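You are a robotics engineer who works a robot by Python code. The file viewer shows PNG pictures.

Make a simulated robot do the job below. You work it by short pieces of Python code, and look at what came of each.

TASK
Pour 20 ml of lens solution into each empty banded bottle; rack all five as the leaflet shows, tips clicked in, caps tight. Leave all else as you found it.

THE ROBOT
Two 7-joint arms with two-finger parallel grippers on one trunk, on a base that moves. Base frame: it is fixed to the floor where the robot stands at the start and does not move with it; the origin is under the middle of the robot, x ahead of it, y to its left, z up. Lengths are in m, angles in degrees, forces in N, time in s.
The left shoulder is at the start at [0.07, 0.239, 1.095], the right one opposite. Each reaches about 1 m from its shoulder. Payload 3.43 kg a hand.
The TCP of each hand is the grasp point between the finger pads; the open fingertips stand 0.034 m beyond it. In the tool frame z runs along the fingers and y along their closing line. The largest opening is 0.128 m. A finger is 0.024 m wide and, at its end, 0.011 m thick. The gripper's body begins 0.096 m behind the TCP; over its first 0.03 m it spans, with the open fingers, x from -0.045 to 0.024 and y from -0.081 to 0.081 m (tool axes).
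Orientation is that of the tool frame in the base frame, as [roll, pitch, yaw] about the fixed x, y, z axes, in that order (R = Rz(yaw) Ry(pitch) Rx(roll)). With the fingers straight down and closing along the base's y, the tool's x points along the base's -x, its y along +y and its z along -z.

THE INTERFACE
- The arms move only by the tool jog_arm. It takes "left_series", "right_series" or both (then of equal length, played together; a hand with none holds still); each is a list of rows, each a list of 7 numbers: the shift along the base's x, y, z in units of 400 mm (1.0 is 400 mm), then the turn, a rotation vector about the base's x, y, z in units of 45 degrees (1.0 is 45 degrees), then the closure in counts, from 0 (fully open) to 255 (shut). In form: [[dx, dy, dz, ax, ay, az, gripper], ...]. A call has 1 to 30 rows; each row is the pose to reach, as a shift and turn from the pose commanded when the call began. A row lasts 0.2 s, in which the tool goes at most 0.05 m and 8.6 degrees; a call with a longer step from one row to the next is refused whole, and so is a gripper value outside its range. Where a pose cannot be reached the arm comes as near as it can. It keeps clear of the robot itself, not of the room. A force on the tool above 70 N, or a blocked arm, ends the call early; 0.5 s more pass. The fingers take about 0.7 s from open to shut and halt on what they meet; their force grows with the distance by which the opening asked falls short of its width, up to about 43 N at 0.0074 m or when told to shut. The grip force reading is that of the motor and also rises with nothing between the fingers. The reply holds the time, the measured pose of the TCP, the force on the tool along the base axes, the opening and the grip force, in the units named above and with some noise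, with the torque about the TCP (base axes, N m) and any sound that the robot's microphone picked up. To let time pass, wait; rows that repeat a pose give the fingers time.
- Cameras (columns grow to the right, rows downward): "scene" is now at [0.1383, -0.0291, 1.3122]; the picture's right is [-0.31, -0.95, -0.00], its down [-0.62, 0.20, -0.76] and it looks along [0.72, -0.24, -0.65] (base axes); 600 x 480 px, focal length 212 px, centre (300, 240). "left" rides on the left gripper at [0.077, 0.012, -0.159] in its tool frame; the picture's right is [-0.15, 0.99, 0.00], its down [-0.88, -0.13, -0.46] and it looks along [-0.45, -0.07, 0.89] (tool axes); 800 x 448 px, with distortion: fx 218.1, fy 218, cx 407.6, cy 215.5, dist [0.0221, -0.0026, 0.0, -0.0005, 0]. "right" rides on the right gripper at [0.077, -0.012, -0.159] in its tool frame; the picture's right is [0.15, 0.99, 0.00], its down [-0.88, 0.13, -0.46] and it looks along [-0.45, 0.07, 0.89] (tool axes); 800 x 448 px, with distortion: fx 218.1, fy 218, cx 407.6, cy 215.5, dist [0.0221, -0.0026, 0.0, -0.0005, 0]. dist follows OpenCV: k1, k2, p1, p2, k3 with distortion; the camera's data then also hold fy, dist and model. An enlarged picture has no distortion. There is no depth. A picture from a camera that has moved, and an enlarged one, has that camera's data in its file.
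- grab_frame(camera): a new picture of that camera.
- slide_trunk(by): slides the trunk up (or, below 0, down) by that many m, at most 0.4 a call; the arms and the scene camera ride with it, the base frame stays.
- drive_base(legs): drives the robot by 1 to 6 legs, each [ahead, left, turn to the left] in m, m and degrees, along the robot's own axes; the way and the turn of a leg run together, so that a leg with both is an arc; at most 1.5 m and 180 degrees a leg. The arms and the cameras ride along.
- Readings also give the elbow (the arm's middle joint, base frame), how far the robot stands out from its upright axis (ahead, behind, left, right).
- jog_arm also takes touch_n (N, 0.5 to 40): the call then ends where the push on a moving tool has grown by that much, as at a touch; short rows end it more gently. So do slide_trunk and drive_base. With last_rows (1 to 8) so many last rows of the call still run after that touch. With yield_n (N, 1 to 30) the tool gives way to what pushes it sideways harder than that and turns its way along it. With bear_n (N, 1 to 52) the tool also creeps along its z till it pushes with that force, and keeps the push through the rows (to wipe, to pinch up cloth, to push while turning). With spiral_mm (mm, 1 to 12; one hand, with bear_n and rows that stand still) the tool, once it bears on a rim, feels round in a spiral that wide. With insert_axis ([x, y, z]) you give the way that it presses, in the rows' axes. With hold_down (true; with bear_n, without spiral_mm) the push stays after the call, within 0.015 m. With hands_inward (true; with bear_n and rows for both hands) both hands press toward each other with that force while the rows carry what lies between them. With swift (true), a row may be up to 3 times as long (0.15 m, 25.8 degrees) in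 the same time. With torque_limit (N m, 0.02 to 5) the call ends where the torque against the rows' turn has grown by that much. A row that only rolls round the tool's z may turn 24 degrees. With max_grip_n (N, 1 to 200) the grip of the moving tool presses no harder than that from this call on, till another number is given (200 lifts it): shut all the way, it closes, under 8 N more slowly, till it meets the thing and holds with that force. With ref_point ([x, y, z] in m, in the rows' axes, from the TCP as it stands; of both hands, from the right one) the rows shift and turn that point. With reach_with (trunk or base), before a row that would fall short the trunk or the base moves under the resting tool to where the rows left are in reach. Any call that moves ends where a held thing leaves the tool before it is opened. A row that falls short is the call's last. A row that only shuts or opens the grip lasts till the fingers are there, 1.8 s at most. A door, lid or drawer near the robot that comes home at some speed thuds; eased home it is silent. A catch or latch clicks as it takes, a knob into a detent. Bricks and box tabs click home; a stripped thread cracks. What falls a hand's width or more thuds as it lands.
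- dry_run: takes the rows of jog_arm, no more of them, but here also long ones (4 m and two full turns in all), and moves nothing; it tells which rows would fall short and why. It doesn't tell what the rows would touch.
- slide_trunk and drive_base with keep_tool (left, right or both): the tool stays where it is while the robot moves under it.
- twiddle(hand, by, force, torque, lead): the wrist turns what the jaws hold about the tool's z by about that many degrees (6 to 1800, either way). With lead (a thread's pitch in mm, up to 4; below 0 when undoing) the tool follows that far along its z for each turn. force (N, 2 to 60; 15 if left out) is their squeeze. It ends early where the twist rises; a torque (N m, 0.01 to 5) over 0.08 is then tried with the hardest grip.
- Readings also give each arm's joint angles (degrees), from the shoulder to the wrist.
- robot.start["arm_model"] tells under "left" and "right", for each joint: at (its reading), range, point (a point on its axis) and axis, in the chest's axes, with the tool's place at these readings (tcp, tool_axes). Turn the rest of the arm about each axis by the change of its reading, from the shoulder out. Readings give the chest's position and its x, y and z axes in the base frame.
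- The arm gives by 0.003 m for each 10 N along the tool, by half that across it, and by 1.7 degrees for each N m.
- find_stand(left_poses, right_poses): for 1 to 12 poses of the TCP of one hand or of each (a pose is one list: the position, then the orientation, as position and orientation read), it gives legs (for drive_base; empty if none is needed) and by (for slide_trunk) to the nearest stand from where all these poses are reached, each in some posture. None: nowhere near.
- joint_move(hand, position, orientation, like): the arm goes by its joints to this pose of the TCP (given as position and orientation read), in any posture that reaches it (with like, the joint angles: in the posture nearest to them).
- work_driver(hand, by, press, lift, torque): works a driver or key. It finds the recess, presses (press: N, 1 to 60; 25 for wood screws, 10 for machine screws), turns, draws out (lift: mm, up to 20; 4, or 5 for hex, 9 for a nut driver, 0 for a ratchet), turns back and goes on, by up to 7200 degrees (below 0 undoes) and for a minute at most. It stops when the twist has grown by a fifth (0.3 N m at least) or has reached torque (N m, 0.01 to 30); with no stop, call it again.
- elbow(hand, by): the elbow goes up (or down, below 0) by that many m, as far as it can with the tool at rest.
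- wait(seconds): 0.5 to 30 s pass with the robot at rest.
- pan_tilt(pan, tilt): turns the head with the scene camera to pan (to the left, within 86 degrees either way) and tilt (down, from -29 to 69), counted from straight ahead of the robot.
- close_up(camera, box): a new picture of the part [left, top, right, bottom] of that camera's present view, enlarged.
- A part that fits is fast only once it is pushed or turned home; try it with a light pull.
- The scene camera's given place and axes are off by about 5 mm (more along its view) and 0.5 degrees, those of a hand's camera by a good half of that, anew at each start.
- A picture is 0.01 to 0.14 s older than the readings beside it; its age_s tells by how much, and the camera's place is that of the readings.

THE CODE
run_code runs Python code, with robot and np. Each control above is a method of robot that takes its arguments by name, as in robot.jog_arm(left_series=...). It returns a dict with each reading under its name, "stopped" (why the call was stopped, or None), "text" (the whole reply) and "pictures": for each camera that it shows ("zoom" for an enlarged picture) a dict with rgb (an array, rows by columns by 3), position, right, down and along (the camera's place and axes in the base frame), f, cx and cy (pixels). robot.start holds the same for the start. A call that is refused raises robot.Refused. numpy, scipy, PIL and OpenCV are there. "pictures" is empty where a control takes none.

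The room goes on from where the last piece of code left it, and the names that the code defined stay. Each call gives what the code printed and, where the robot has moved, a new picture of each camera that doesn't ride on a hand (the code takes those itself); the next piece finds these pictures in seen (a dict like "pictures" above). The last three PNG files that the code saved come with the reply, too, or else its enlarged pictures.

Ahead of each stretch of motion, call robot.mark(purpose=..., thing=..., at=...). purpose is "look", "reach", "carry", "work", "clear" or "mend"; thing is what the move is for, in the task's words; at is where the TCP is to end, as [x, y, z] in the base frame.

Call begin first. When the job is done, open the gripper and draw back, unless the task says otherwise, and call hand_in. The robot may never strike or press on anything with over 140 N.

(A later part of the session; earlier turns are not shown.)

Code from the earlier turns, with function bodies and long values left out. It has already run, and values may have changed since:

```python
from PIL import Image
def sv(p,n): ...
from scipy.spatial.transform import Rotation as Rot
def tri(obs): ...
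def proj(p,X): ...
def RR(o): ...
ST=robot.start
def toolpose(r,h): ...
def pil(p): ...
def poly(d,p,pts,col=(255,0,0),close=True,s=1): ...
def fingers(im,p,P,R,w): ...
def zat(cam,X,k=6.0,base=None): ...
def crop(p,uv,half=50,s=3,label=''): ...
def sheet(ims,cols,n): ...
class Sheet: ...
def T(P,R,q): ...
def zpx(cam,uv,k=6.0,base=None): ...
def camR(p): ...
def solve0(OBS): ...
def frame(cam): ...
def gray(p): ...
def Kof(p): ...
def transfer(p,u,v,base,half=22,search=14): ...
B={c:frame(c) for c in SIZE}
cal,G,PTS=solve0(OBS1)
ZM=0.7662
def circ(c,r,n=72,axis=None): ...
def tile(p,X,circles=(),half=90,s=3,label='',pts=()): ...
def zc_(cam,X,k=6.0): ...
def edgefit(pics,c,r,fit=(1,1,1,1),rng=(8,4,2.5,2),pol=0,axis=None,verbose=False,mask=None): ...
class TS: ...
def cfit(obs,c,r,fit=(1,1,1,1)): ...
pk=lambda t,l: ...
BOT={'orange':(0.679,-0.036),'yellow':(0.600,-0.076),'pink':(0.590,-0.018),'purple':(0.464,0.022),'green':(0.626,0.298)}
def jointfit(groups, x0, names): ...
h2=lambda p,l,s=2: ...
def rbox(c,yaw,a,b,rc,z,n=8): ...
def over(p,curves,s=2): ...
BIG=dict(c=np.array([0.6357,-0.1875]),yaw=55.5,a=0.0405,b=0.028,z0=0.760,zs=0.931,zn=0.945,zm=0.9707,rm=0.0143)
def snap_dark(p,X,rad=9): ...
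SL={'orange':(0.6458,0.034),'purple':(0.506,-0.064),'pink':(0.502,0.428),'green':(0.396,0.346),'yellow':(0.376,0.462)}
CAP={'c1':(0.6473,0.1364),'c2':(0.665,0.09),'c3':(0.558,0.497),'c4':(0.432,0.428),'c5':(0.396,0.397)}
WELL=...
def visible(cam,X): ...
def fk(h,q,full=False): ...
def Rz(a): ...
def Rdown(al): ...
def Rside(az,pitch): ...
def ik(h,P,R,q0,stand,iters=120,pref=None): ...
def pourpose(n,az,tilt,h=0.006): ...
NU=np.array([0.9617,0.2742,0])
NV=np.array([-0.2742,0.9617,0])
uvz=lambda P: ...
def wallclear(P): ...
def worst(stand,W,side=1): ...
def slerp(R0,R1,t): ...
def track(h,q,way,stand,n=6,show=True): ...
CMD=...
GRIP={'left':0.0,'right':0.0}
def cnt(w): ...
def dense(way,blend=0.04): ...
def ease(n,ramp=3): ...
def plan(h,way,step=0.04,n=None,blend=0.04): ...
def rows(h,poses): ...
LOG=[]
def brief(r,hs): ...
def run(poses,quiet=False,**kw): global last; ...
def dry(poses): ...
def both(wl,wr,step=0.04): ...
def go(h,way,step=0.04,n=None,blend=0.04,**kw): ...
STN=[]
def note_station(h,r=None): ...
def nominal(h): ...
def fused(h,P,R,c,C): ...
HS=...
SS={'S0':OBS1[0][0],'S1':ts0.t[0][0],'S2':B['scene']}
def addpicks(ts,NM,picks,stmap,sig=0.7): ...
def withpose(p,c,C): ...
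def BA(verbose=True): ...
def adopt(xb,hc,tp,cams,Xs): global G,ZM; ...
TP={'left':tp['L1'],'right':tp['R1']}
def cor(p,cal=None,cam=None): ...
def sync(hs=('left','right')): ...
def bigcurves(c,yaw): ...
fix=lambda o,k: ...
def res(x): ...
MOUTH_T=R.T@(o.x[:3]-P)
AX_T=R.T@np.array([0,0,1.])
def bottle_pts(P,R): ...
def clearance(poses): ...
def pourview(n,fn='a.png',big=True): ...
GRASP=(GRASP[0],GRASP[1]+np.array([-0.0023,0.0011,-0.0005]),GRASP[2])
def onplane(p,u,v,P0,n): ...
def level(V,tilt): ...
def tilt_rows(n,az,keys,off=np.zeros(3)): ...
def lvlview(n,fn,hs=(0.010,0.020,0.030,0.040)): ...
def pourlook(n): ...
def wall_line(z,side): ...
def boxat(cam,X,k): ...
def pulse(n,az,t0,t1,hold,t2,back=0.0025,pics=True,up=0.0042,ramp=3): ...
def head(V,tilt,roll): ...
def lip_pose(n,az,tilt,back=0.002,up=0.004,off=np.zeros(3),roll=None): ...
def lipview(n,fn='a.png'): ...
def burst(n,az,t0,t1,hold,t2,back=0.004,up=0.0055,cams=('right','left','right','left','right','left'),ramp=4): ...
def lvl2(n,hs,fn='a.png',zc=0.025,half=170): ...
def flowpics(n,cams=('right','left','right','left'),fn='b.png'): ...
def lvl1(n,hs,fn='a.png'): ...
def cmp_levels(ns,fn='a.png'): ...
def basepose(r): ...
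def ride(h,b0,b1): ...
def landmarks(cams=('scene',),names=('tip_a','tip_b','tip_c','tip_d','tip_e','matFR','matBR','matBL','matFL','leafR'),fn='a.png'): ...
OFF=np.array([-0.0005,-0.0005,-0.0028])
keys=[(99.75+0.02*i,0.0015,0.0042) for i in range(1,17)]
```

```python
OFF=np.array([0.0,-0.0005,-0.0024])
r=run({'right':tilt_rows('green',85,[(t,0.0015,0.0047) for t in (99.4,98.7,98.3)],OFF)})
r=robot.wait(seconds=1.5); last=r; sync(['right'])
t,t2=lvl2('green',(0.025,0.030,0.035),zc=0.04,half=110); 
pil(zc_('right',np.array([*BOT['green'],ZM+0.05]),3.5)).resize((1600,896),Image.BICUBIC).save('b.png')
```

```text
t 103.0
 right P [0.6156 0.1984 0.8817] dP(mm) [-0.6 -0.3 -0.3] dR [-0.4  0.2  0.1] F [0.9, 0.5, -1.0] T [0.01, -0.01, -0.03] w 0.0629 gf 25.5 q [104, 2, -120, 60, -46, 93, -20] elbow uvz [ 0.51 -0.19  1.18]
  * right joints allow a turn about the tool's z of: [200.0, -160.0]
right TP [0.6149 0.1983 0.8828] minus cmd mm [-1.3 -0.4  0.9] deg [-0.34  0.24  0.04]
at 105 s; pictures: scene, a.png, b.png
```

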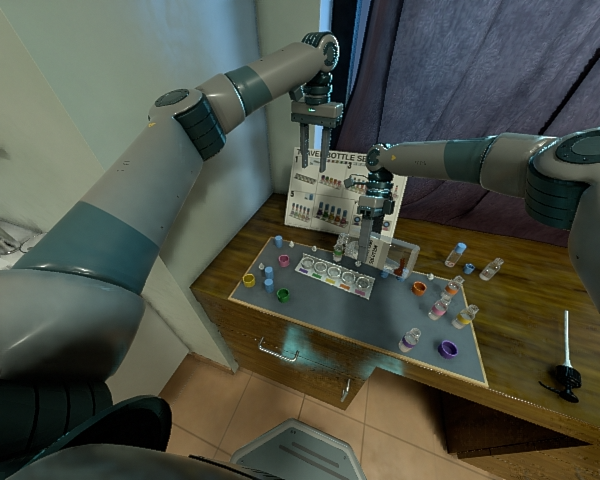

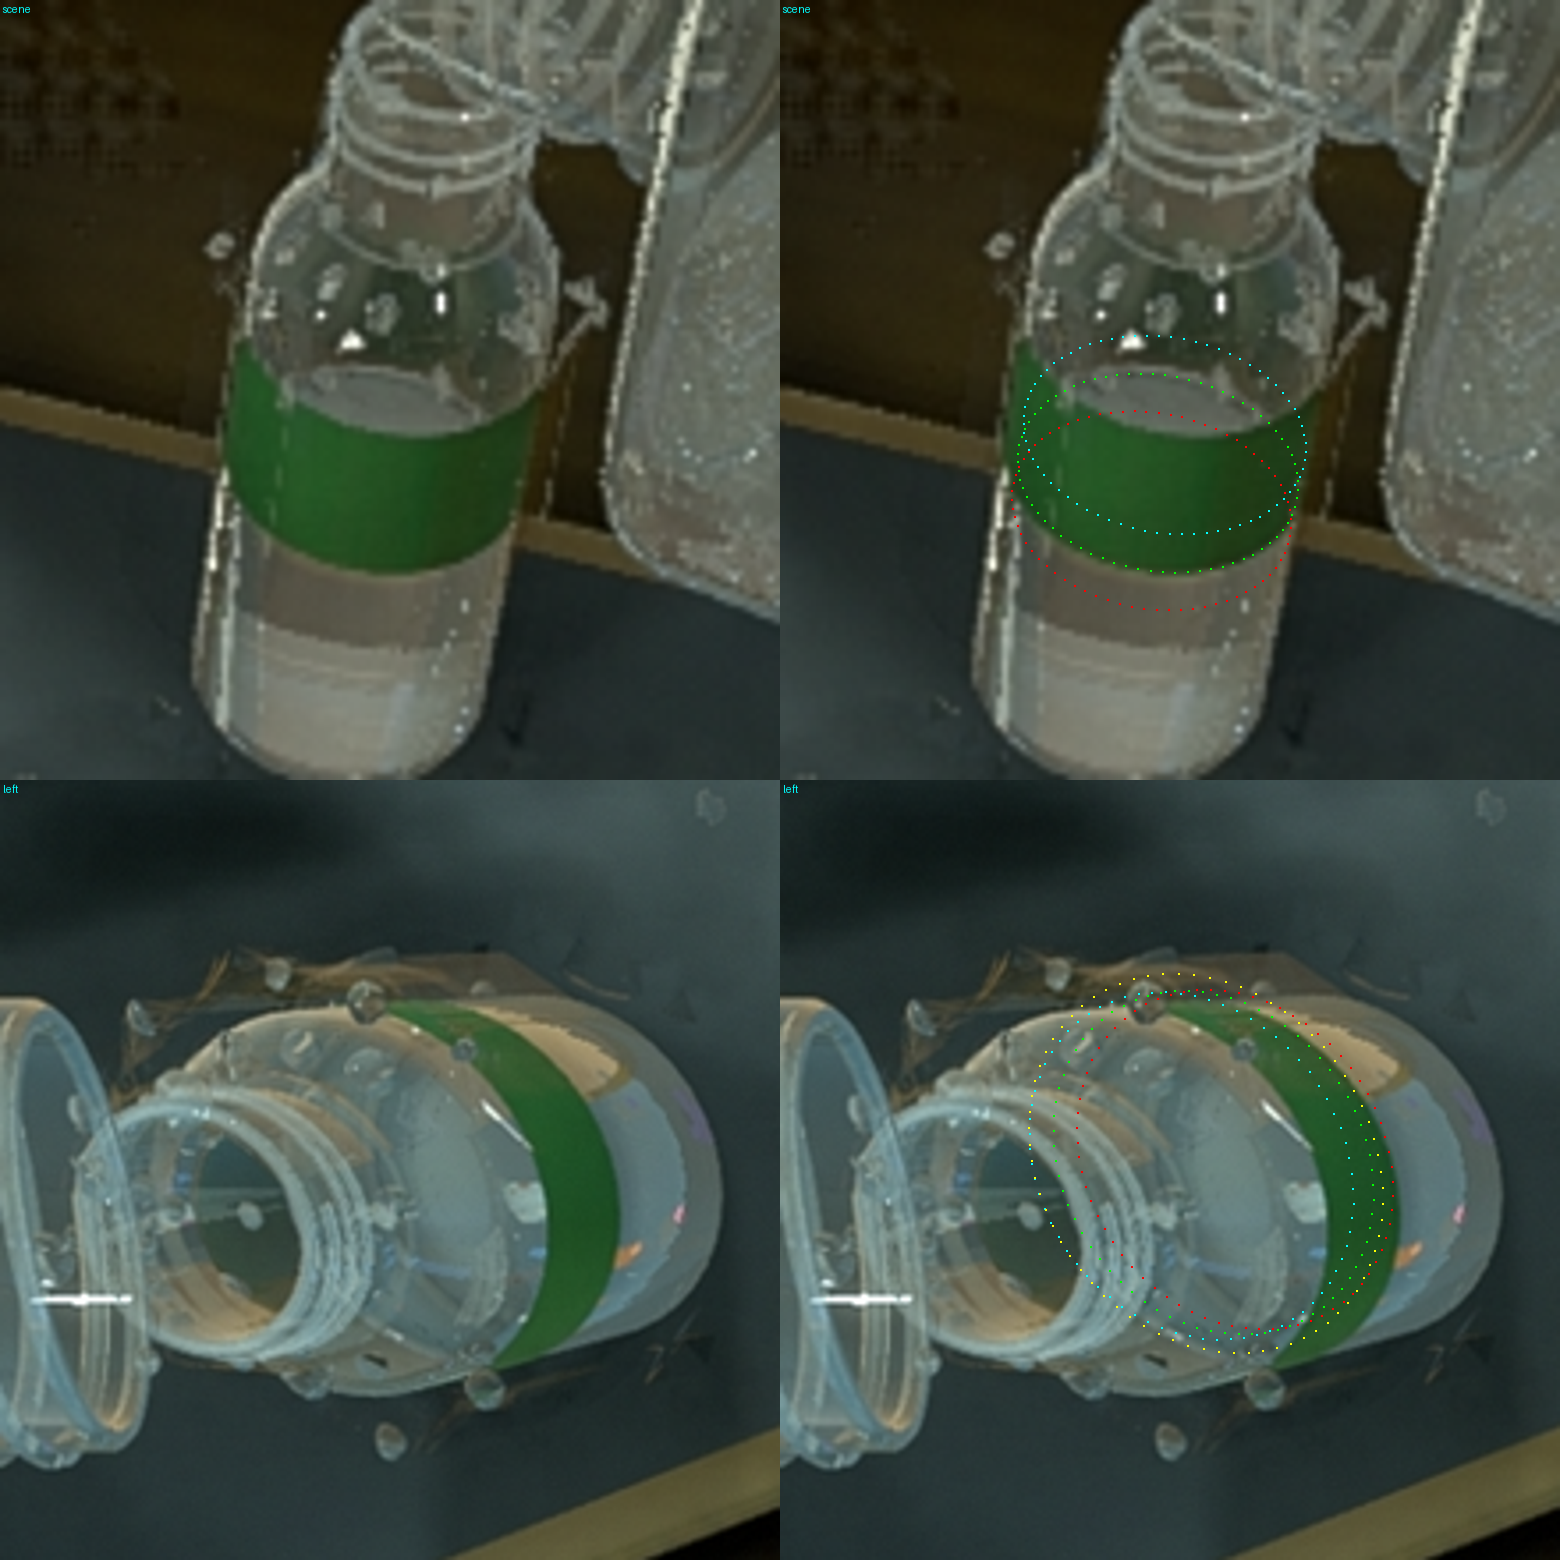

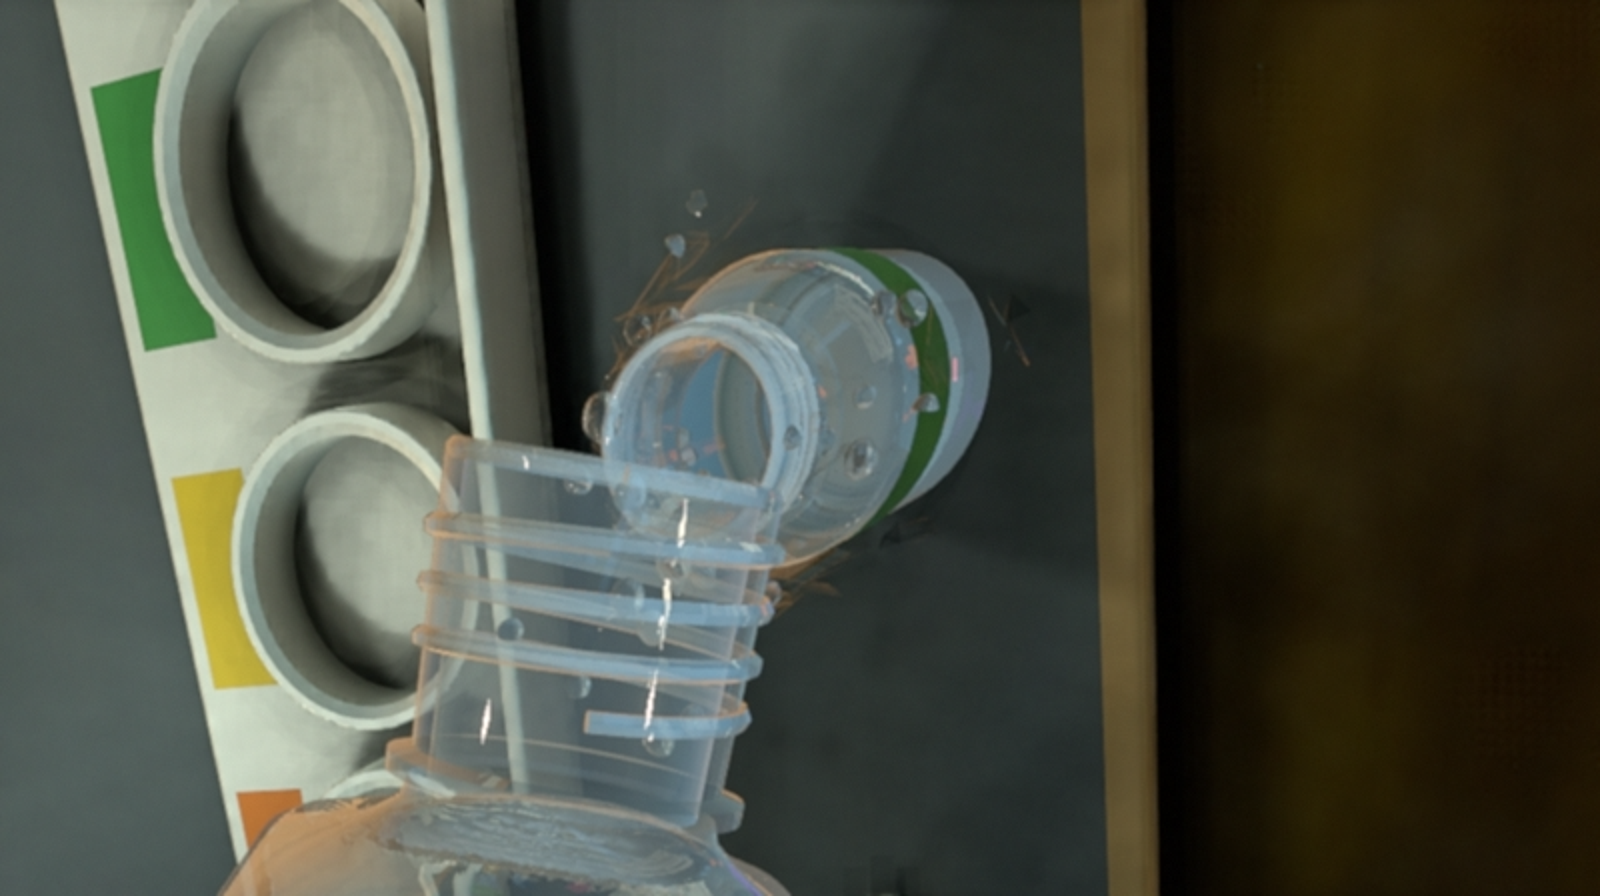

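```python
OFF=np.array([0.0001,-0.0004,-0.0026])
keys=[(98.3+2.2*np.sin(x*np.pi/2),0.0015,0.0042) for x in np.arange(1,8)/7]+[(100.5+0.012*i,0.0015,0.0042) for i in range(1,15)]+[(t,0.0015,0.0047) for t in (100.0,99.3,98.8)]
r=run({'right':tilt_rows('green',85,keys,OFF)})
r=robot.wait(seconds=1.5); last=r; sync(['right'])
cmp_levels(['purple','pink','green'])
pil(zc_('right',np.array([*BOT['green'],ZM+0.05]),3.5)).resize((1600,896),Image.BICUBIC).save('b.png')
```

```text
t 110.3
 right P [0.6158 0.1996 0.8847] dP(mm) [-0.5  0.5  2.2] dR [-0.4  0.3  0. ] F [0.0, 1.1, -1.7] T [0.01, -0.01, 0.0] w 0.0629 gf 25.6 q [104, 1, -120, 59, -46, 94, -20] elbow uvz [ 0.51 -0.19  1.18]
  * right joints allow a turn about the tool's z of: [200.0, -160.0]
right TP [0.6149 0.1992 0.8844] minus cmd mm [-1.4  0.1  1.9] deg [-0.33  0.39  0.02]
at 112 s; pictures: scene, a.png, b.png
```

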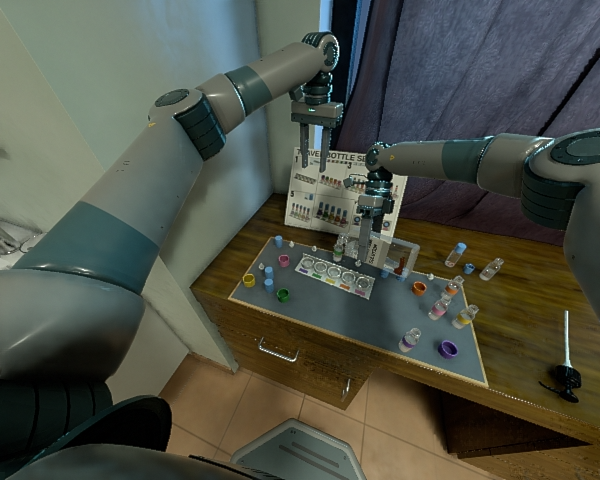

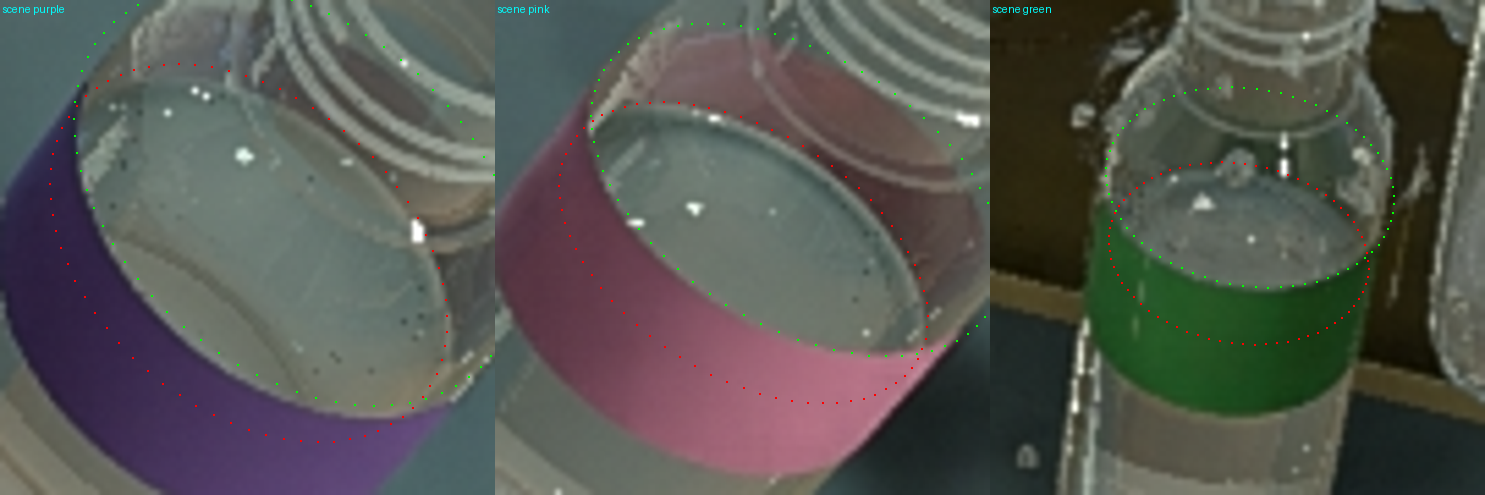

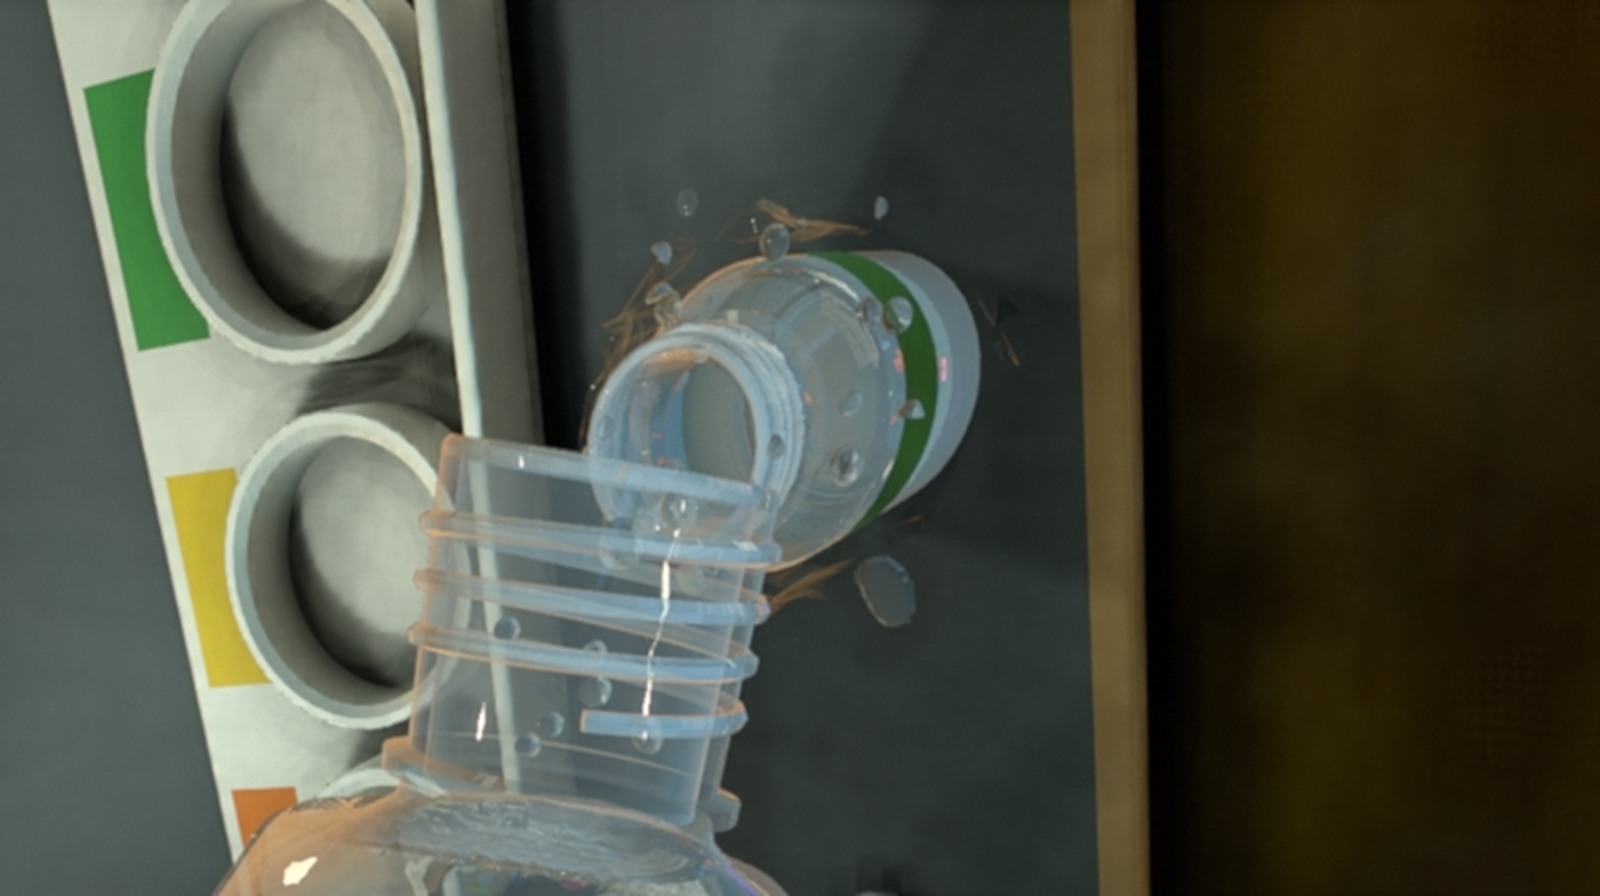

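```python
Pa,Ra=lip_pose('green',85,80,0.015,0.075,OFF,18)
gP2=GRASP[1]+np.array([0.002,-0.0015,0]); gR=GRASP[2]
way=[(Pa,Ra,None,0.04),((0.655,-0.02,1.0),Rside(74,52),None,0.12),(gP2+[0,0,0.085],Rside(56,8),None,0.05),(gP2+[0,0,0.006],gR)]
ps=plan('right',way,0.034); print(len(ps),clearance(ps)); dry({'right':ps[:30]})
stand=(0.0196,0.0336,15.9,0); q=np.array(last['right_joint angles'])
for P,R,g in ps[::3]+ps[-1:]:
    q,e,el=ik('right',P,R,q,stand,18); print(P.round(3),q.round(0),round(e,4),uvz(el).round(2))
```

```text
23 [(0.829, 0.033), (0.839, 0.034), (0.852, 0.036), (0.853, 0.044), (0.856, 0.066), (0.859, 0.05), (0.863, 0.034), (0.867, 0.026), (0.871, 0.025), (0.874, 0.024), (0.874, 0.028), (0.874, 0.022), (0.871, 0.019), (0.866, 0.015), (0.861, 0.014), (0.856, 0.02), (0.851, 0.028), (0.848, 0.038), (0.844, 0.047), (0.824, 0.054), (0.795, 0.055), (0.776, 0.053), (0.768, 0.049)]
every row is in reach
[0.616 0.198 0.885] [ 103.    3. -117.   62.  -48.   93.  -18.] 0.0 [ 0.52 -0.2   1.18]
[0.615 0.183 0.915] [ 106.   14. -111.   77.  -51.   80.  -16.] 0.0 [ 0.51 -0.29  1.2 ]
[0.628 0.112 0.949] [ 110.   32. -109.   97.  -60.   66.  -11.] 0.0 [ 0.46 -0.42  1.22]
[0.643 0.03  0.978] [ 113.   51. -107.  111.  -69.   56.   -7.] 0.0 [ 0.38 -0.52  1.2 ]
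[ 0.649 -0.044  0.989] [ 110.   68. -105.  120.  -78.   45.   -6.] 0.0 [ 0.28 -0.6   1.15]
[ 0.644 -0.109  0.982] [ 102.   84. -103.  126.  -79.   28.  -14.] 0.0 [ 0.18 -0.63  1.1 ]
[ 0.637 -0.17   0.968] [ 106.   95. -119.  126.  -30.   10.  -71.] 0.0 [ 0.1  -0.64  1.08]
[ 0.635 -0.188  0.895] [ 116.   93. -146.  121.   53.   21. -162.] 0.0 [ 0.11 -0.64  1.07]
[ 0.635 -0.188  0.888] [ 105.   91. -138.  120.   57.   24. -167.] 0.0 [ 0.12 -0.64  1.07]
at 112 s; pictures: scene
```

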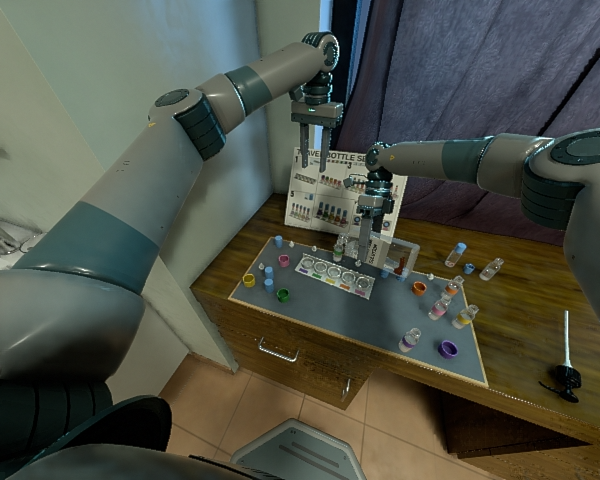

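```python
robot.mark(purpose='carry',thing='lens solution bottle back to its place',at=[float(x) for x in gP2])
way=[(Pa,Ra,None,0.04),((0.655,-0.02,1.015),Rside(74,52),None,0.12),(gP2+[0,0,0.10],Rside(56,6),None,0.04),(gP2+[0,0,0.014],gR)]
ps=plan('right',way,0.031); print(len(ps),min(c[1] for c in clearance(ps)))
r=run({'right':ps}); sync(['right'])
P,R=TP['right']; print('bottle axis',R@AX_T,'foot',P+R@(MOUTH_T-0.2115*AX_T))
```

```text
26 0.026
t 118.0
 right P [ 0.6352 -0.1879  0.8976] dP(mm) [0.5 0.1 2.1] dR [-0.4  0.5  0.1] F [0.9, 0.3, -0.9] T [0.0, -0.01, 0.04] w 0.0629 gf 25.8 q [118, 93, -148, 121, 50, 20, -160] elbow uvz [ 0.1  -0.64  1.07]
  * right joints allow a turn about the tool's z of: [330.0, -10.0]
right TP [ 0.6346 -0.1887  0.8972] minus cmd mm [-0.1 -0.7  1.7] deg [-0.31  0.48  0.08]
bottle axis [0.0057 0.0043 1.    ] foot [ 0.6337 -0.1878  0.7777]
at 118 s; pictures: scene
```

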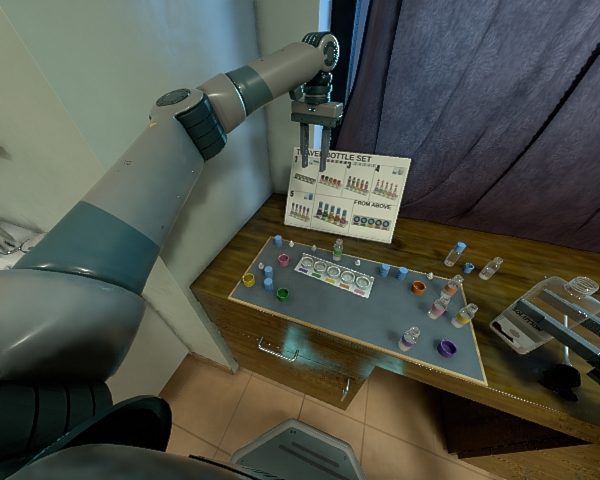

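```python
P0=CMD['right'][0].copy()
r=run({'right':[(P0-[0,0,d],gR,255) for d in np.arange(0.004,0.0221,0.003)]},touch_n=2.5)
print(r['text'].split('\n')[0:2])
```

```text
t 119.8 STOP: stopped in row 7 (right hand): the force on the tool changed by as much as was asked; the commanded pose now lies on the row's line, as far along as the tool got
 right P [ 0.6342 -0.1895  0.8819] dP(mm) [0. 0. 0.] dR [0. 0. 0.] F [0.3, 0.4, -0.6] T [0.06, -0.06, -0.02] w 0.0629 gf 25.1 q [114, 91, -147, 120, 56, 23, -166] elbow uvz [ 0.11 -0.64  1.07]
  * right joints allow a turn about the tool's z of: [340.0, 0.0]
  * stopped in row 7 (right hand): the force on the tool changed by as much as was asked; the commanded pose now lies on the row's line, as far along as the tool got
['t: 119.8', 'left_position: [0.6892, 0.4399, 1.0611]']
at 120 s; pictures: scene
```

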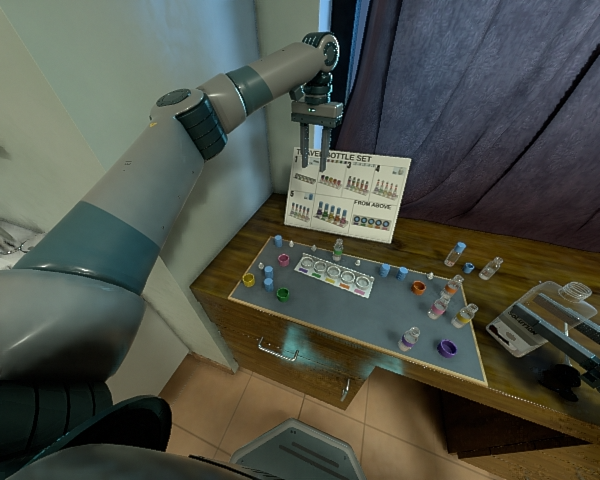

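```python
CMD['right']=[np.array([P0[0],P0[1],0.881]),gR.copy()]
def run(poses,quiet=False,**kw):
    global last
    st={h:(CMD[h][0].copy(),CMD[h][1].copy()) for h in poses}
    r=robot.jog_arm(**{h+'_series':rows(h,p) for h,p in poses.items()},**kw); last=r
    for h,p in poses.items():
        GRIP[h]=p[-1][2]
        if not r['stopped']: CMD[h]=[p[-1][0].copy(),p[-1][1].copy()]
        else:
            Pm,Rm=toolpose(r,h); path=[st[h]]+[q[:2] for q in p]; best=None
            for a,b in zip(path[:-1],path[1:]):
                for t in np.linspace(0,1,21):
                    Pq=a[0]+(b[0]-a[0])*t; Rq=slerp(a[1],b[1],t); e=np.linalg.norm(Pq-Pm)+0.1*Rot.from_matrix(Rq@Rm.T).magnitude()
                    if best is None or e<best[0]: best=(e,Pq,Rq)
            CMD[h]=[best[1],best[2]]
        if kw.get('bear_n'):
            ax=np.array(kw.get('insert_axis',CMD[h][1][:,2])); CMD[h][0]=CMD[h][0]+ax*((toolpose(r,h)[0]-CMD[h][0])@ax)
    LOG.append(({h:(CMD[h][0].copy(),CMD[h][1].copy()) for h in CMD},{k:v for k,v in r.items() if k!='pictures'}))
    if not quiet: brief(r,poses.keys())
    return r
def brief(r,hs):
    s='t %.1f'%r['t']+(' STOP: %s'%r['stopped'] if r['stopped'] else '')
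    for h in hs:
        P,R=toolpose(r,h); e=np.degrees(Rot.from_matrix(R@CMD[h][1].T).as_rotvec())
        s+='\n %s P %s dP(mm) %s dR %s F %s T %s w %.4f gf %.1f q %s elbow uvz %s'%(h,P,((P-CMD[h][0])*1000).round(1),e.round(1),r.get(h+'_mean force',r[h+'_wrist_force']),r[h+'_torque'],r[h+'_gripper_width'],r[h+'_grasp_force'],np.round(r[h+'_joint angles']).astype(int).tolist(),uvz(np.array(r[h+'_elbow'])).round(2))
    known=set(ST.keys())|{'left_mean force','right_mean force'}
    for k in r:
        if k not in known and 'joints allow' not in k and k!=r['stopped']: s+='\n  * %s: %s'%(k,r[k])
    print(s)
P0=CMD['right'][0].copy(); Pp=P0-gR[:,2]*0.16+np.array([-0.02,0,0.05])
robot.mark(purpose='clear',thing='lens solution bottle',at=[float(x) for x in Pp])
GRIP['right']=cnt(0.085)
ps=[(P0,gR,cnt(0.075)),(P0,gR,cnt(0.085))]+plan('right',[(P0-gR[:,2]*0.095+[0,0,0.005],gR,None,0.03),(Pp,Rside(52,22),cnt(0.06))],0.036)
dry({'right':ps}); r=run({'right':ps}); sync(['right'])
p=zc_('scene',(*BIG['c'],0.87),3); over(p,bigcurves(BIG['c'],55.5),1.5).save('a.png')
```

```text
every row is in reach
t 123.5
 right P [ 0.5266 -0.3179  0.9454] dP(mm) [2.2 1.5 0.5] dR [-0.1  0.  -0.1] F [-0.6, 0.3, 0.3] T [0.01, 0.02, -0.03] w 0.0604 gf 0.1 q [62, 119, -87, 129, 0, 24, -104] elbow uvz [-0.06 -0.6   1.18]
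right TP [ 0.5257 -0.3186  0.9448] minus cmd mm [ 1.2  0.8 -0.2] deg [-0.12  0.05 -0.06]
at 124 s; pictures: scene, a.png
```

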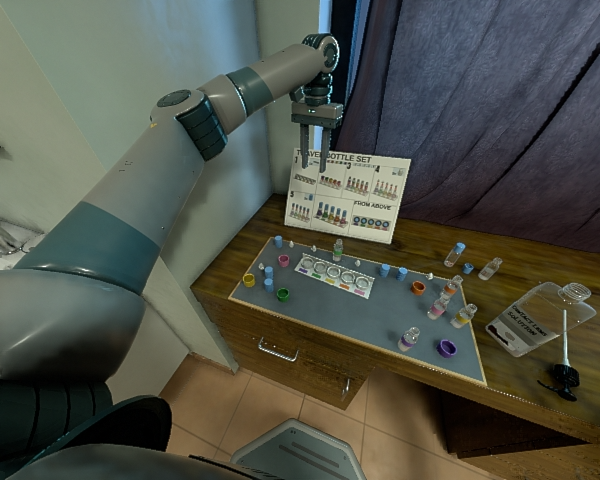

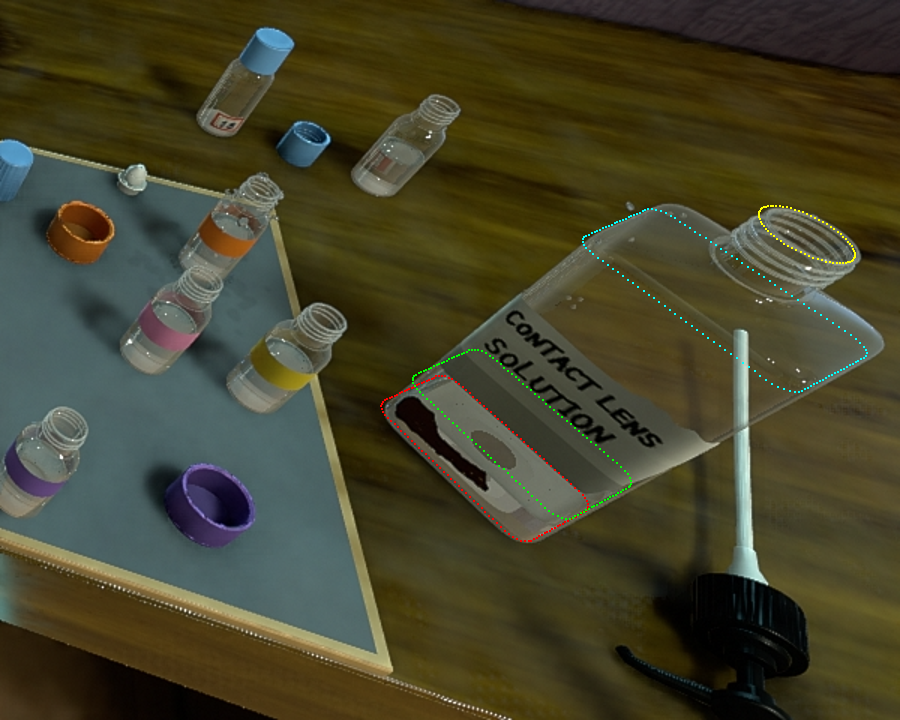

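```python
ZS=ZM+0.0238; ZW=ZM+0.017; AL=99.07
robot.mark(purpose='reach',thing='pink sleeve',at=[float(SL['pink'][0]),float(SL['pink'][1]),0.819])
b0=basepose(last)
r=robot.drive_base(legs=[[-0.028,-0.157,10]]); last=r; b1=basepose(r); print(b1,uvz(np.array([b1[0],b1[1],0])),r['stopped'],r['chest position'],r['chest axes'][0])
for h in ('left','right'): ride(h,b0,b1)
brief(r,('left','right')); sync()
```

```text
[ 0.0439 -0.1213 25.9   ] [ 0.009  -0.1287  0.    ] None [0.0488, -0.1242, 1.0954] [0.8992, 0.4374, -0.003]
t 125.7
 left P [0.6388 0.3922 1.0596] dP(mm) [ 7.2 -5.2 -0.4] dR [ 0.2 -0.1 -0.2] F [-1.3, 0.1, -0.7] T [-0.03, 0.0, 0.01] w 0.0501 gf 0.0 q [104, 20, -84, 53, 94, -106, 23] elbow uvz [0.41 0.3  1.2 ]
 right P [ 0.6108 -0.3834  0.9455] dP(mm) [ 7.7 -4.1  0.6] dR [-0.3  0.1 -0.2] F [0.4, 0.1, 0.7] T [-0.02, -0.01, -0.03] w 0.0604 gf 0.0 q [62, 119, -87, 129, 0, 24, -104] elbow uvz [ 0.04 -0.77  1.19]
left TP [0.6388 0.3918 1.0598] minus cmd mm [ 7.2 -5.6 -0.2] deg [ 0.23 -0.04 -0.22]
right TP [ 0.6097 -0.3826  0.9457] minus cmd mm [ 6.6 -3.3  0.8] deg [-0.18  0.07 -0.25]
at 126 s; pictures: scene
```

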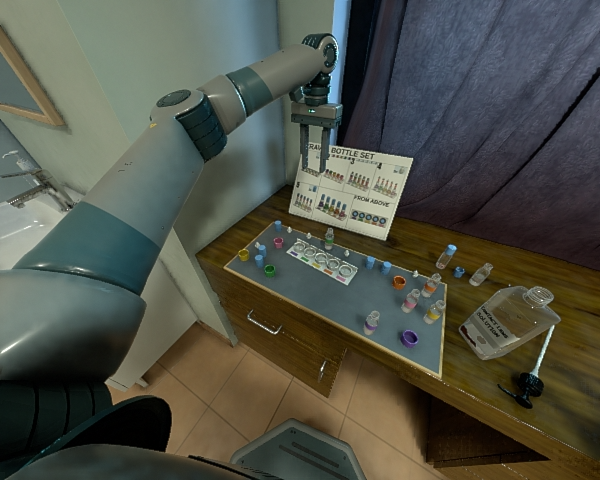

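```python
for h in ('left','right'): CMD[h]=[TP[h][0].copy(),slerp(Rz(-0.22)@CMD[h][1],TP[h][1],0.5)]
STAND=(0.0439,-0.1225,25.9,0.002)
W0=lambda u,v,z:NU*u+NV*v+[0,0,z]
over(cor(B['scene']),[np.array([W0(0.385,0.512,z) for z in np.arange(0,1.8,0.02)]),np.array([W0(u,0.512,0.763) for u in np.arange(0.42,1.1,0.01)]),np.array([W0(u,0.512,1.2) for u in np.arange(0.385,1.1,0.01)])]).save('a.png')
RD=Rdown(AL); ZT=0.034
def predict(h,ps,k=3):
    q=np.array(last[h+'_joint angles']); worstc=9
    for P,R,g in ps[::k]+ps[-1:]:
        q,e,el=ik(h,P,R,q,STAND,18); W=P-0.236*R[:,2]
        worstc=min(worstc,wallclear2(el)-0.08,min(wallclear2(el+(W-el)*t) for t in np.linspace(0,1,10))-0.055)
    print('end q',q.round(0),'err',round(e,4),'elbow',uvz(el).round(2),'wall clearance',round(worstc,3))
def wallclear2(P):
    u,v,_=uvz(P); return np.hypot(max(0.385-u,0),max(0.51-v,0))
hov=np.array([*SL['pink'],ZS-0.0075+ZT+0.028])
ps=plan('left',[(hov+[0.01,0,0.06],RD,cnt(0.05),0.05),(hov,RD)],0.042); print(len(ps)); dry({'left':ps}); predict('left',ps)
```

```text
17
every row is in reach
end q [ 91.  45. -94.  92.  91. -87. -59.] err 0.0 elbow [0.31 0.45 1.1 ] wall clearance 0.015
at 126 s; pictures: scene, a.png
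```

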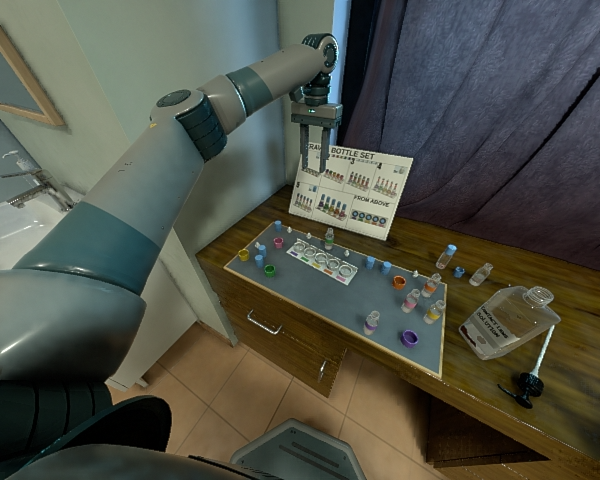

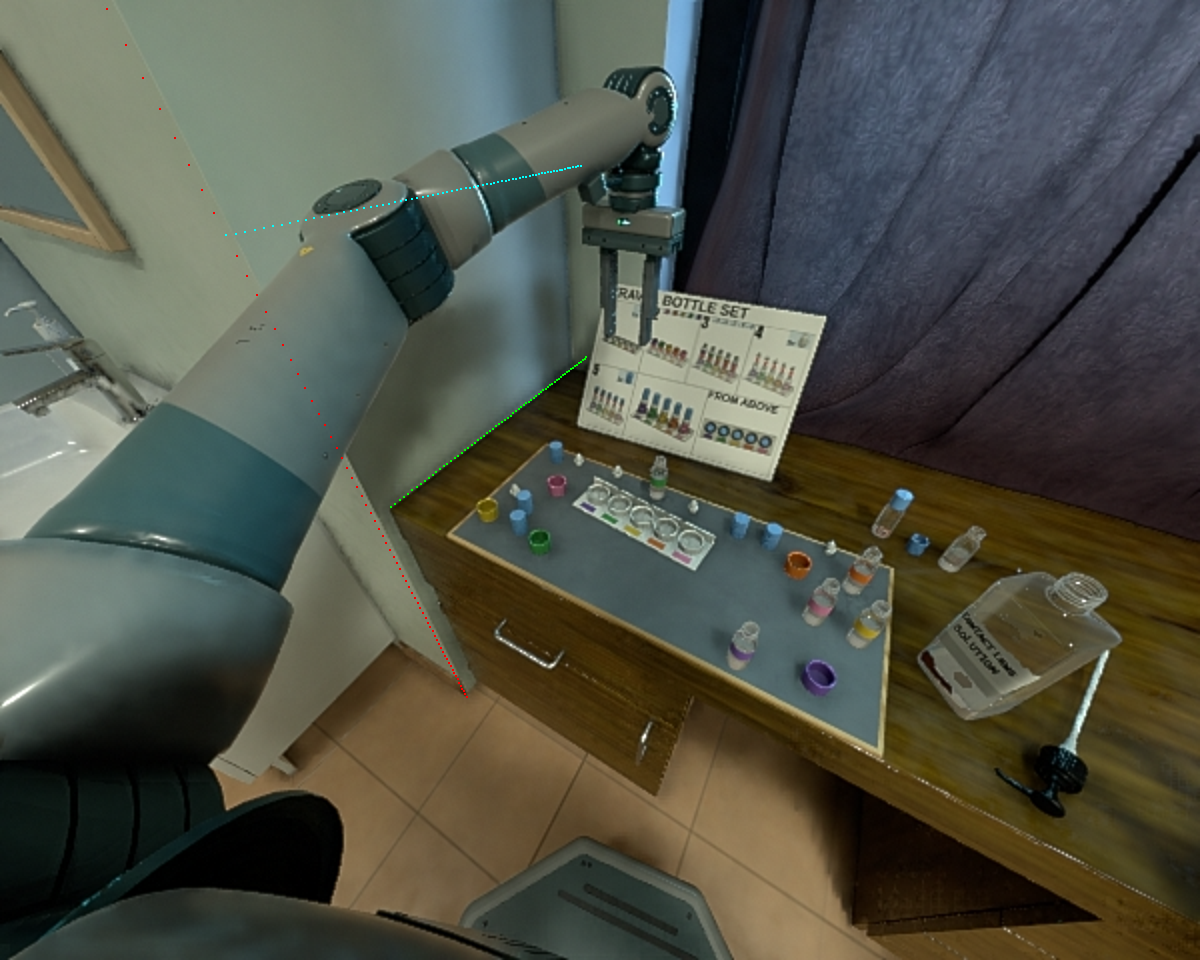

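```python
def wallclear2(P):
    u,v,_=uvz(P); return np.hypot(max(0.393-u,0),max(0.512-v,0))
for stand in (STAND,(STAND[0]+0.274*0.035,STAND[1]-0.962*0.035,25.9,0.002)):
  q0=np.array([91,45,-94,92,91,-87,-59.]); out=[]
  for n,xy in (('slPk',SL['pink']),('slG',SL['green']),('slY',SL['yellow']),('c3',CAP['c3']),('c4',CAP['c4']),('c5',CAP['c5']),('tip_c',PTS['tip_c'][:2]),('tip_d',PTS['tip_d'][:2]),('tip_e',PTS['tip_e'][:2]),('wellPu',WELL['purple'])):
    P=np.array([*xy,0.82]); q,e,el=ik('left',P,RD,q0,stand,25); W=P+[0,0,0.236]
    out.append((n,round(float(wallclear2(el)),3),round(float(min(wallclear2(el+(W-el)*t) for t in np.linspace(0.25,1,10))),3)))
  print(out)
print(last['stands out'],last['left_elbow'],Rz(-25.9)@(np.array(last['left_elbow'])-[*basepose(last)[:2],0]),Rz(-25.9)@(np.array(last['right_elbow'])-[*basepose(last)[:2],0]))
```

```text
[('slPk', 0.102, 0.108), ('slG', 0.132, 0.121), ('slY', 0.192, 0.098), ('c3', 0.107, 0.121), ('c4', 0.139, 0.1), ('c5', 0.155, 0.115), ('tip_c', 0.155, 0.196), ('tip_d', 0.121, 0.148), ('tip_e', 0.139, 0.085), ('wellPu', 0.111, 0.158)]
[('slPk', 0.128, 0.128), ('slG', 0.161, 0.145), ('slY', 0.21, 0.114), ('c3', 0.135, 0.142), ('c4', 0.162, 0.121), ('c5', 0.179, 0.136), ('tip_c', 0.175, 0.211), ('tip_d', 0.148, 0.167), ('tip_e', 0.159, 0.105), ('wellPu', 0.134, 0.172)]
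[0.813, 0.299, 0.433, 0.696] [0.3102, 0.4048, 1.1996] [0.4694 0.3569 1.1996] [-0.0848 -0.6337  1.1851]
at 126 s; pictures: none, as the robot has not moved
```

```python
r=run({'left':ps})
def hsync(h='left'):
    note_station(h); TP[h]=fused(*STN[-1]); return TP[h]
def ring(h,X,r,k=4,fit=(1,1,0,0),pol=1,rng=(14,8,4,2),mask=None,p=None):
    p=p or zc_(h,X,k); x,e=edgefit([p],X,r,fit,rng=rng,pol=pol,mask=mask); return x,e,p
hsync()
x,e,p=ring('left',(*SL['pink'],ZS),0.0167); x2,e2,_=ring('left',x[:3],0.0167,fit=(1,1,1,0),rng=(3,2),p=p)
print(x,e,x2,e2,'prior',SL['pink'],'TP',TP['left'][0],TP['left'][0]-CMD['left'][0])
t=TS(1,150,3); t.add(p,x[:3],[(x[:3],x[3])]); t.save('a.png'); sv(B['left'],'b.png')
```

```text
t 130.3
 left P [0.5009 0.4268 0.8475] dP(mm) [-0.6  2.8  0.3] dR [-0.2 -0.2  0. ] F [0.6, 0.3, -0.1] T [-0.03, 0.0, 0.01] w 0.0501 gf 0.1 q [87, 46, -86, 93, 88, -91, -60] elbow uvz [0.31 0.45 1.08]
[0.5022 0.4251 0.7927 0.0167] 0.524116413190511 [0.5023 0.4245 0.7909 0.0167] 0.21892775381129 prior [0.5015 0.424 ] TP [0.5005 0.4267 0.8477] [-0.0009  0.0027  0.0005]
at 130 s; pictures: scene, a.png, b.png
```

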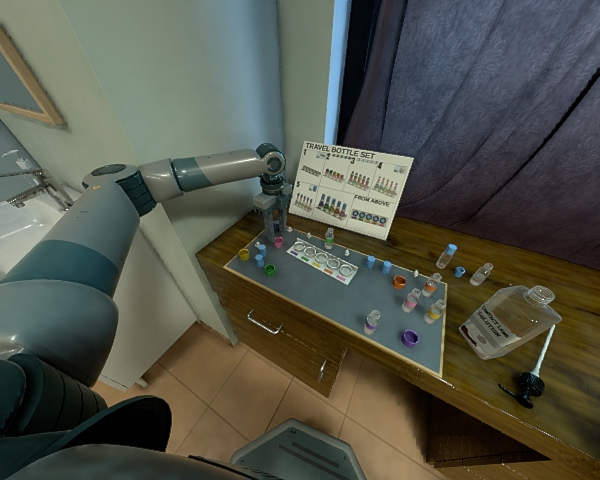

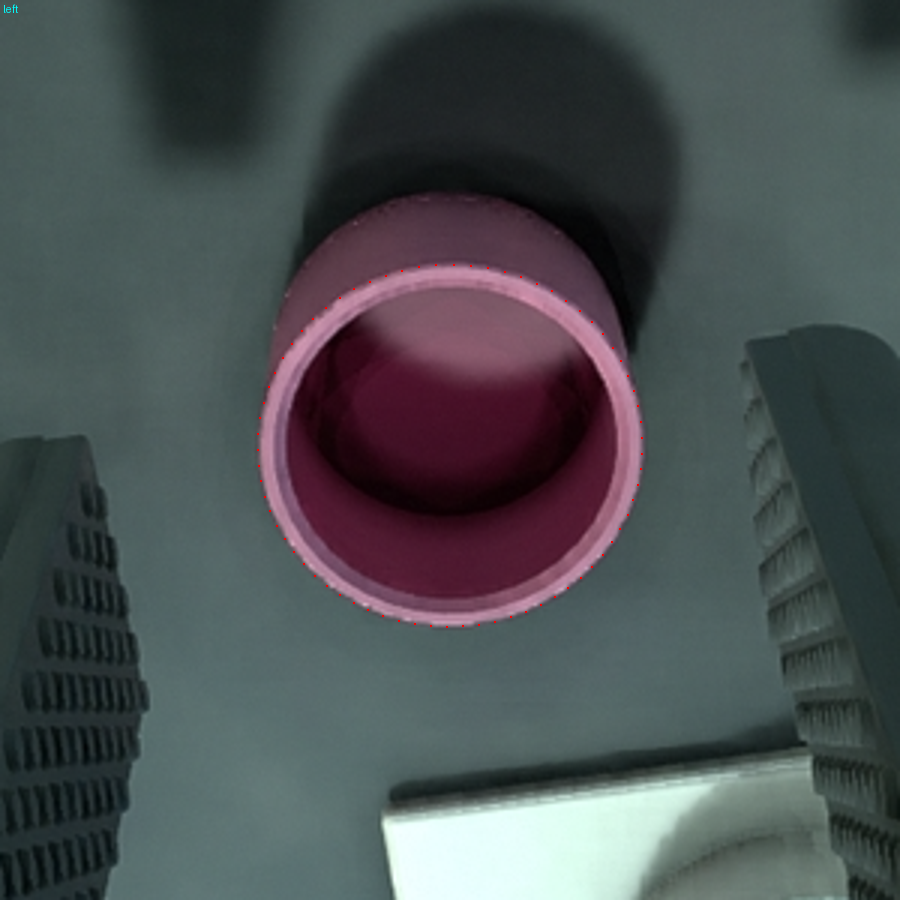

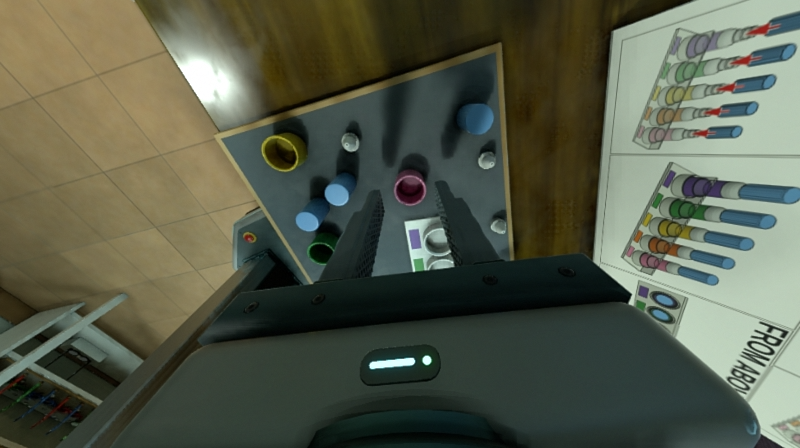

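```python
B['scene']=frame('scene')
HS['L2']=('left',*TP['left']); SS['S4']=B['scene']
ts=TS(5,50,3); NM=[]
for n in ('tip_c','tip_d','tip_e','matBL','matFL'):
    p=zat('left',PTS[n],4,B['left']); ts.add(cor(p),PTS[n],[],n,[PTS[n]]); NM.append((p,n))
for n in ('tip_a','tip_b','tip_c','matFR','matFL'):
    p=zat('scene',PTS[n],6,B['scene']); ts.add(cor(p),PTS[n],[],n,[PTS[n]]); NM.append((p,n))
ts.save('a.png')
P,R=TP['left']; X=P+[0,0,-0.01]; t=TS(1,70,7)
cs=[np.array([P+R@[sx,sy*w,z] for z in np.arange(-0.03,0.0341,0.002)]) for sx in (-0.012,0.012) for sy in (-1,) for w in (0.025,0.036)]
t.add(zc_('scene',X),X,cs); t.save('b.png')
```

```text
at 130 s; pictures: a.png, b.png
```

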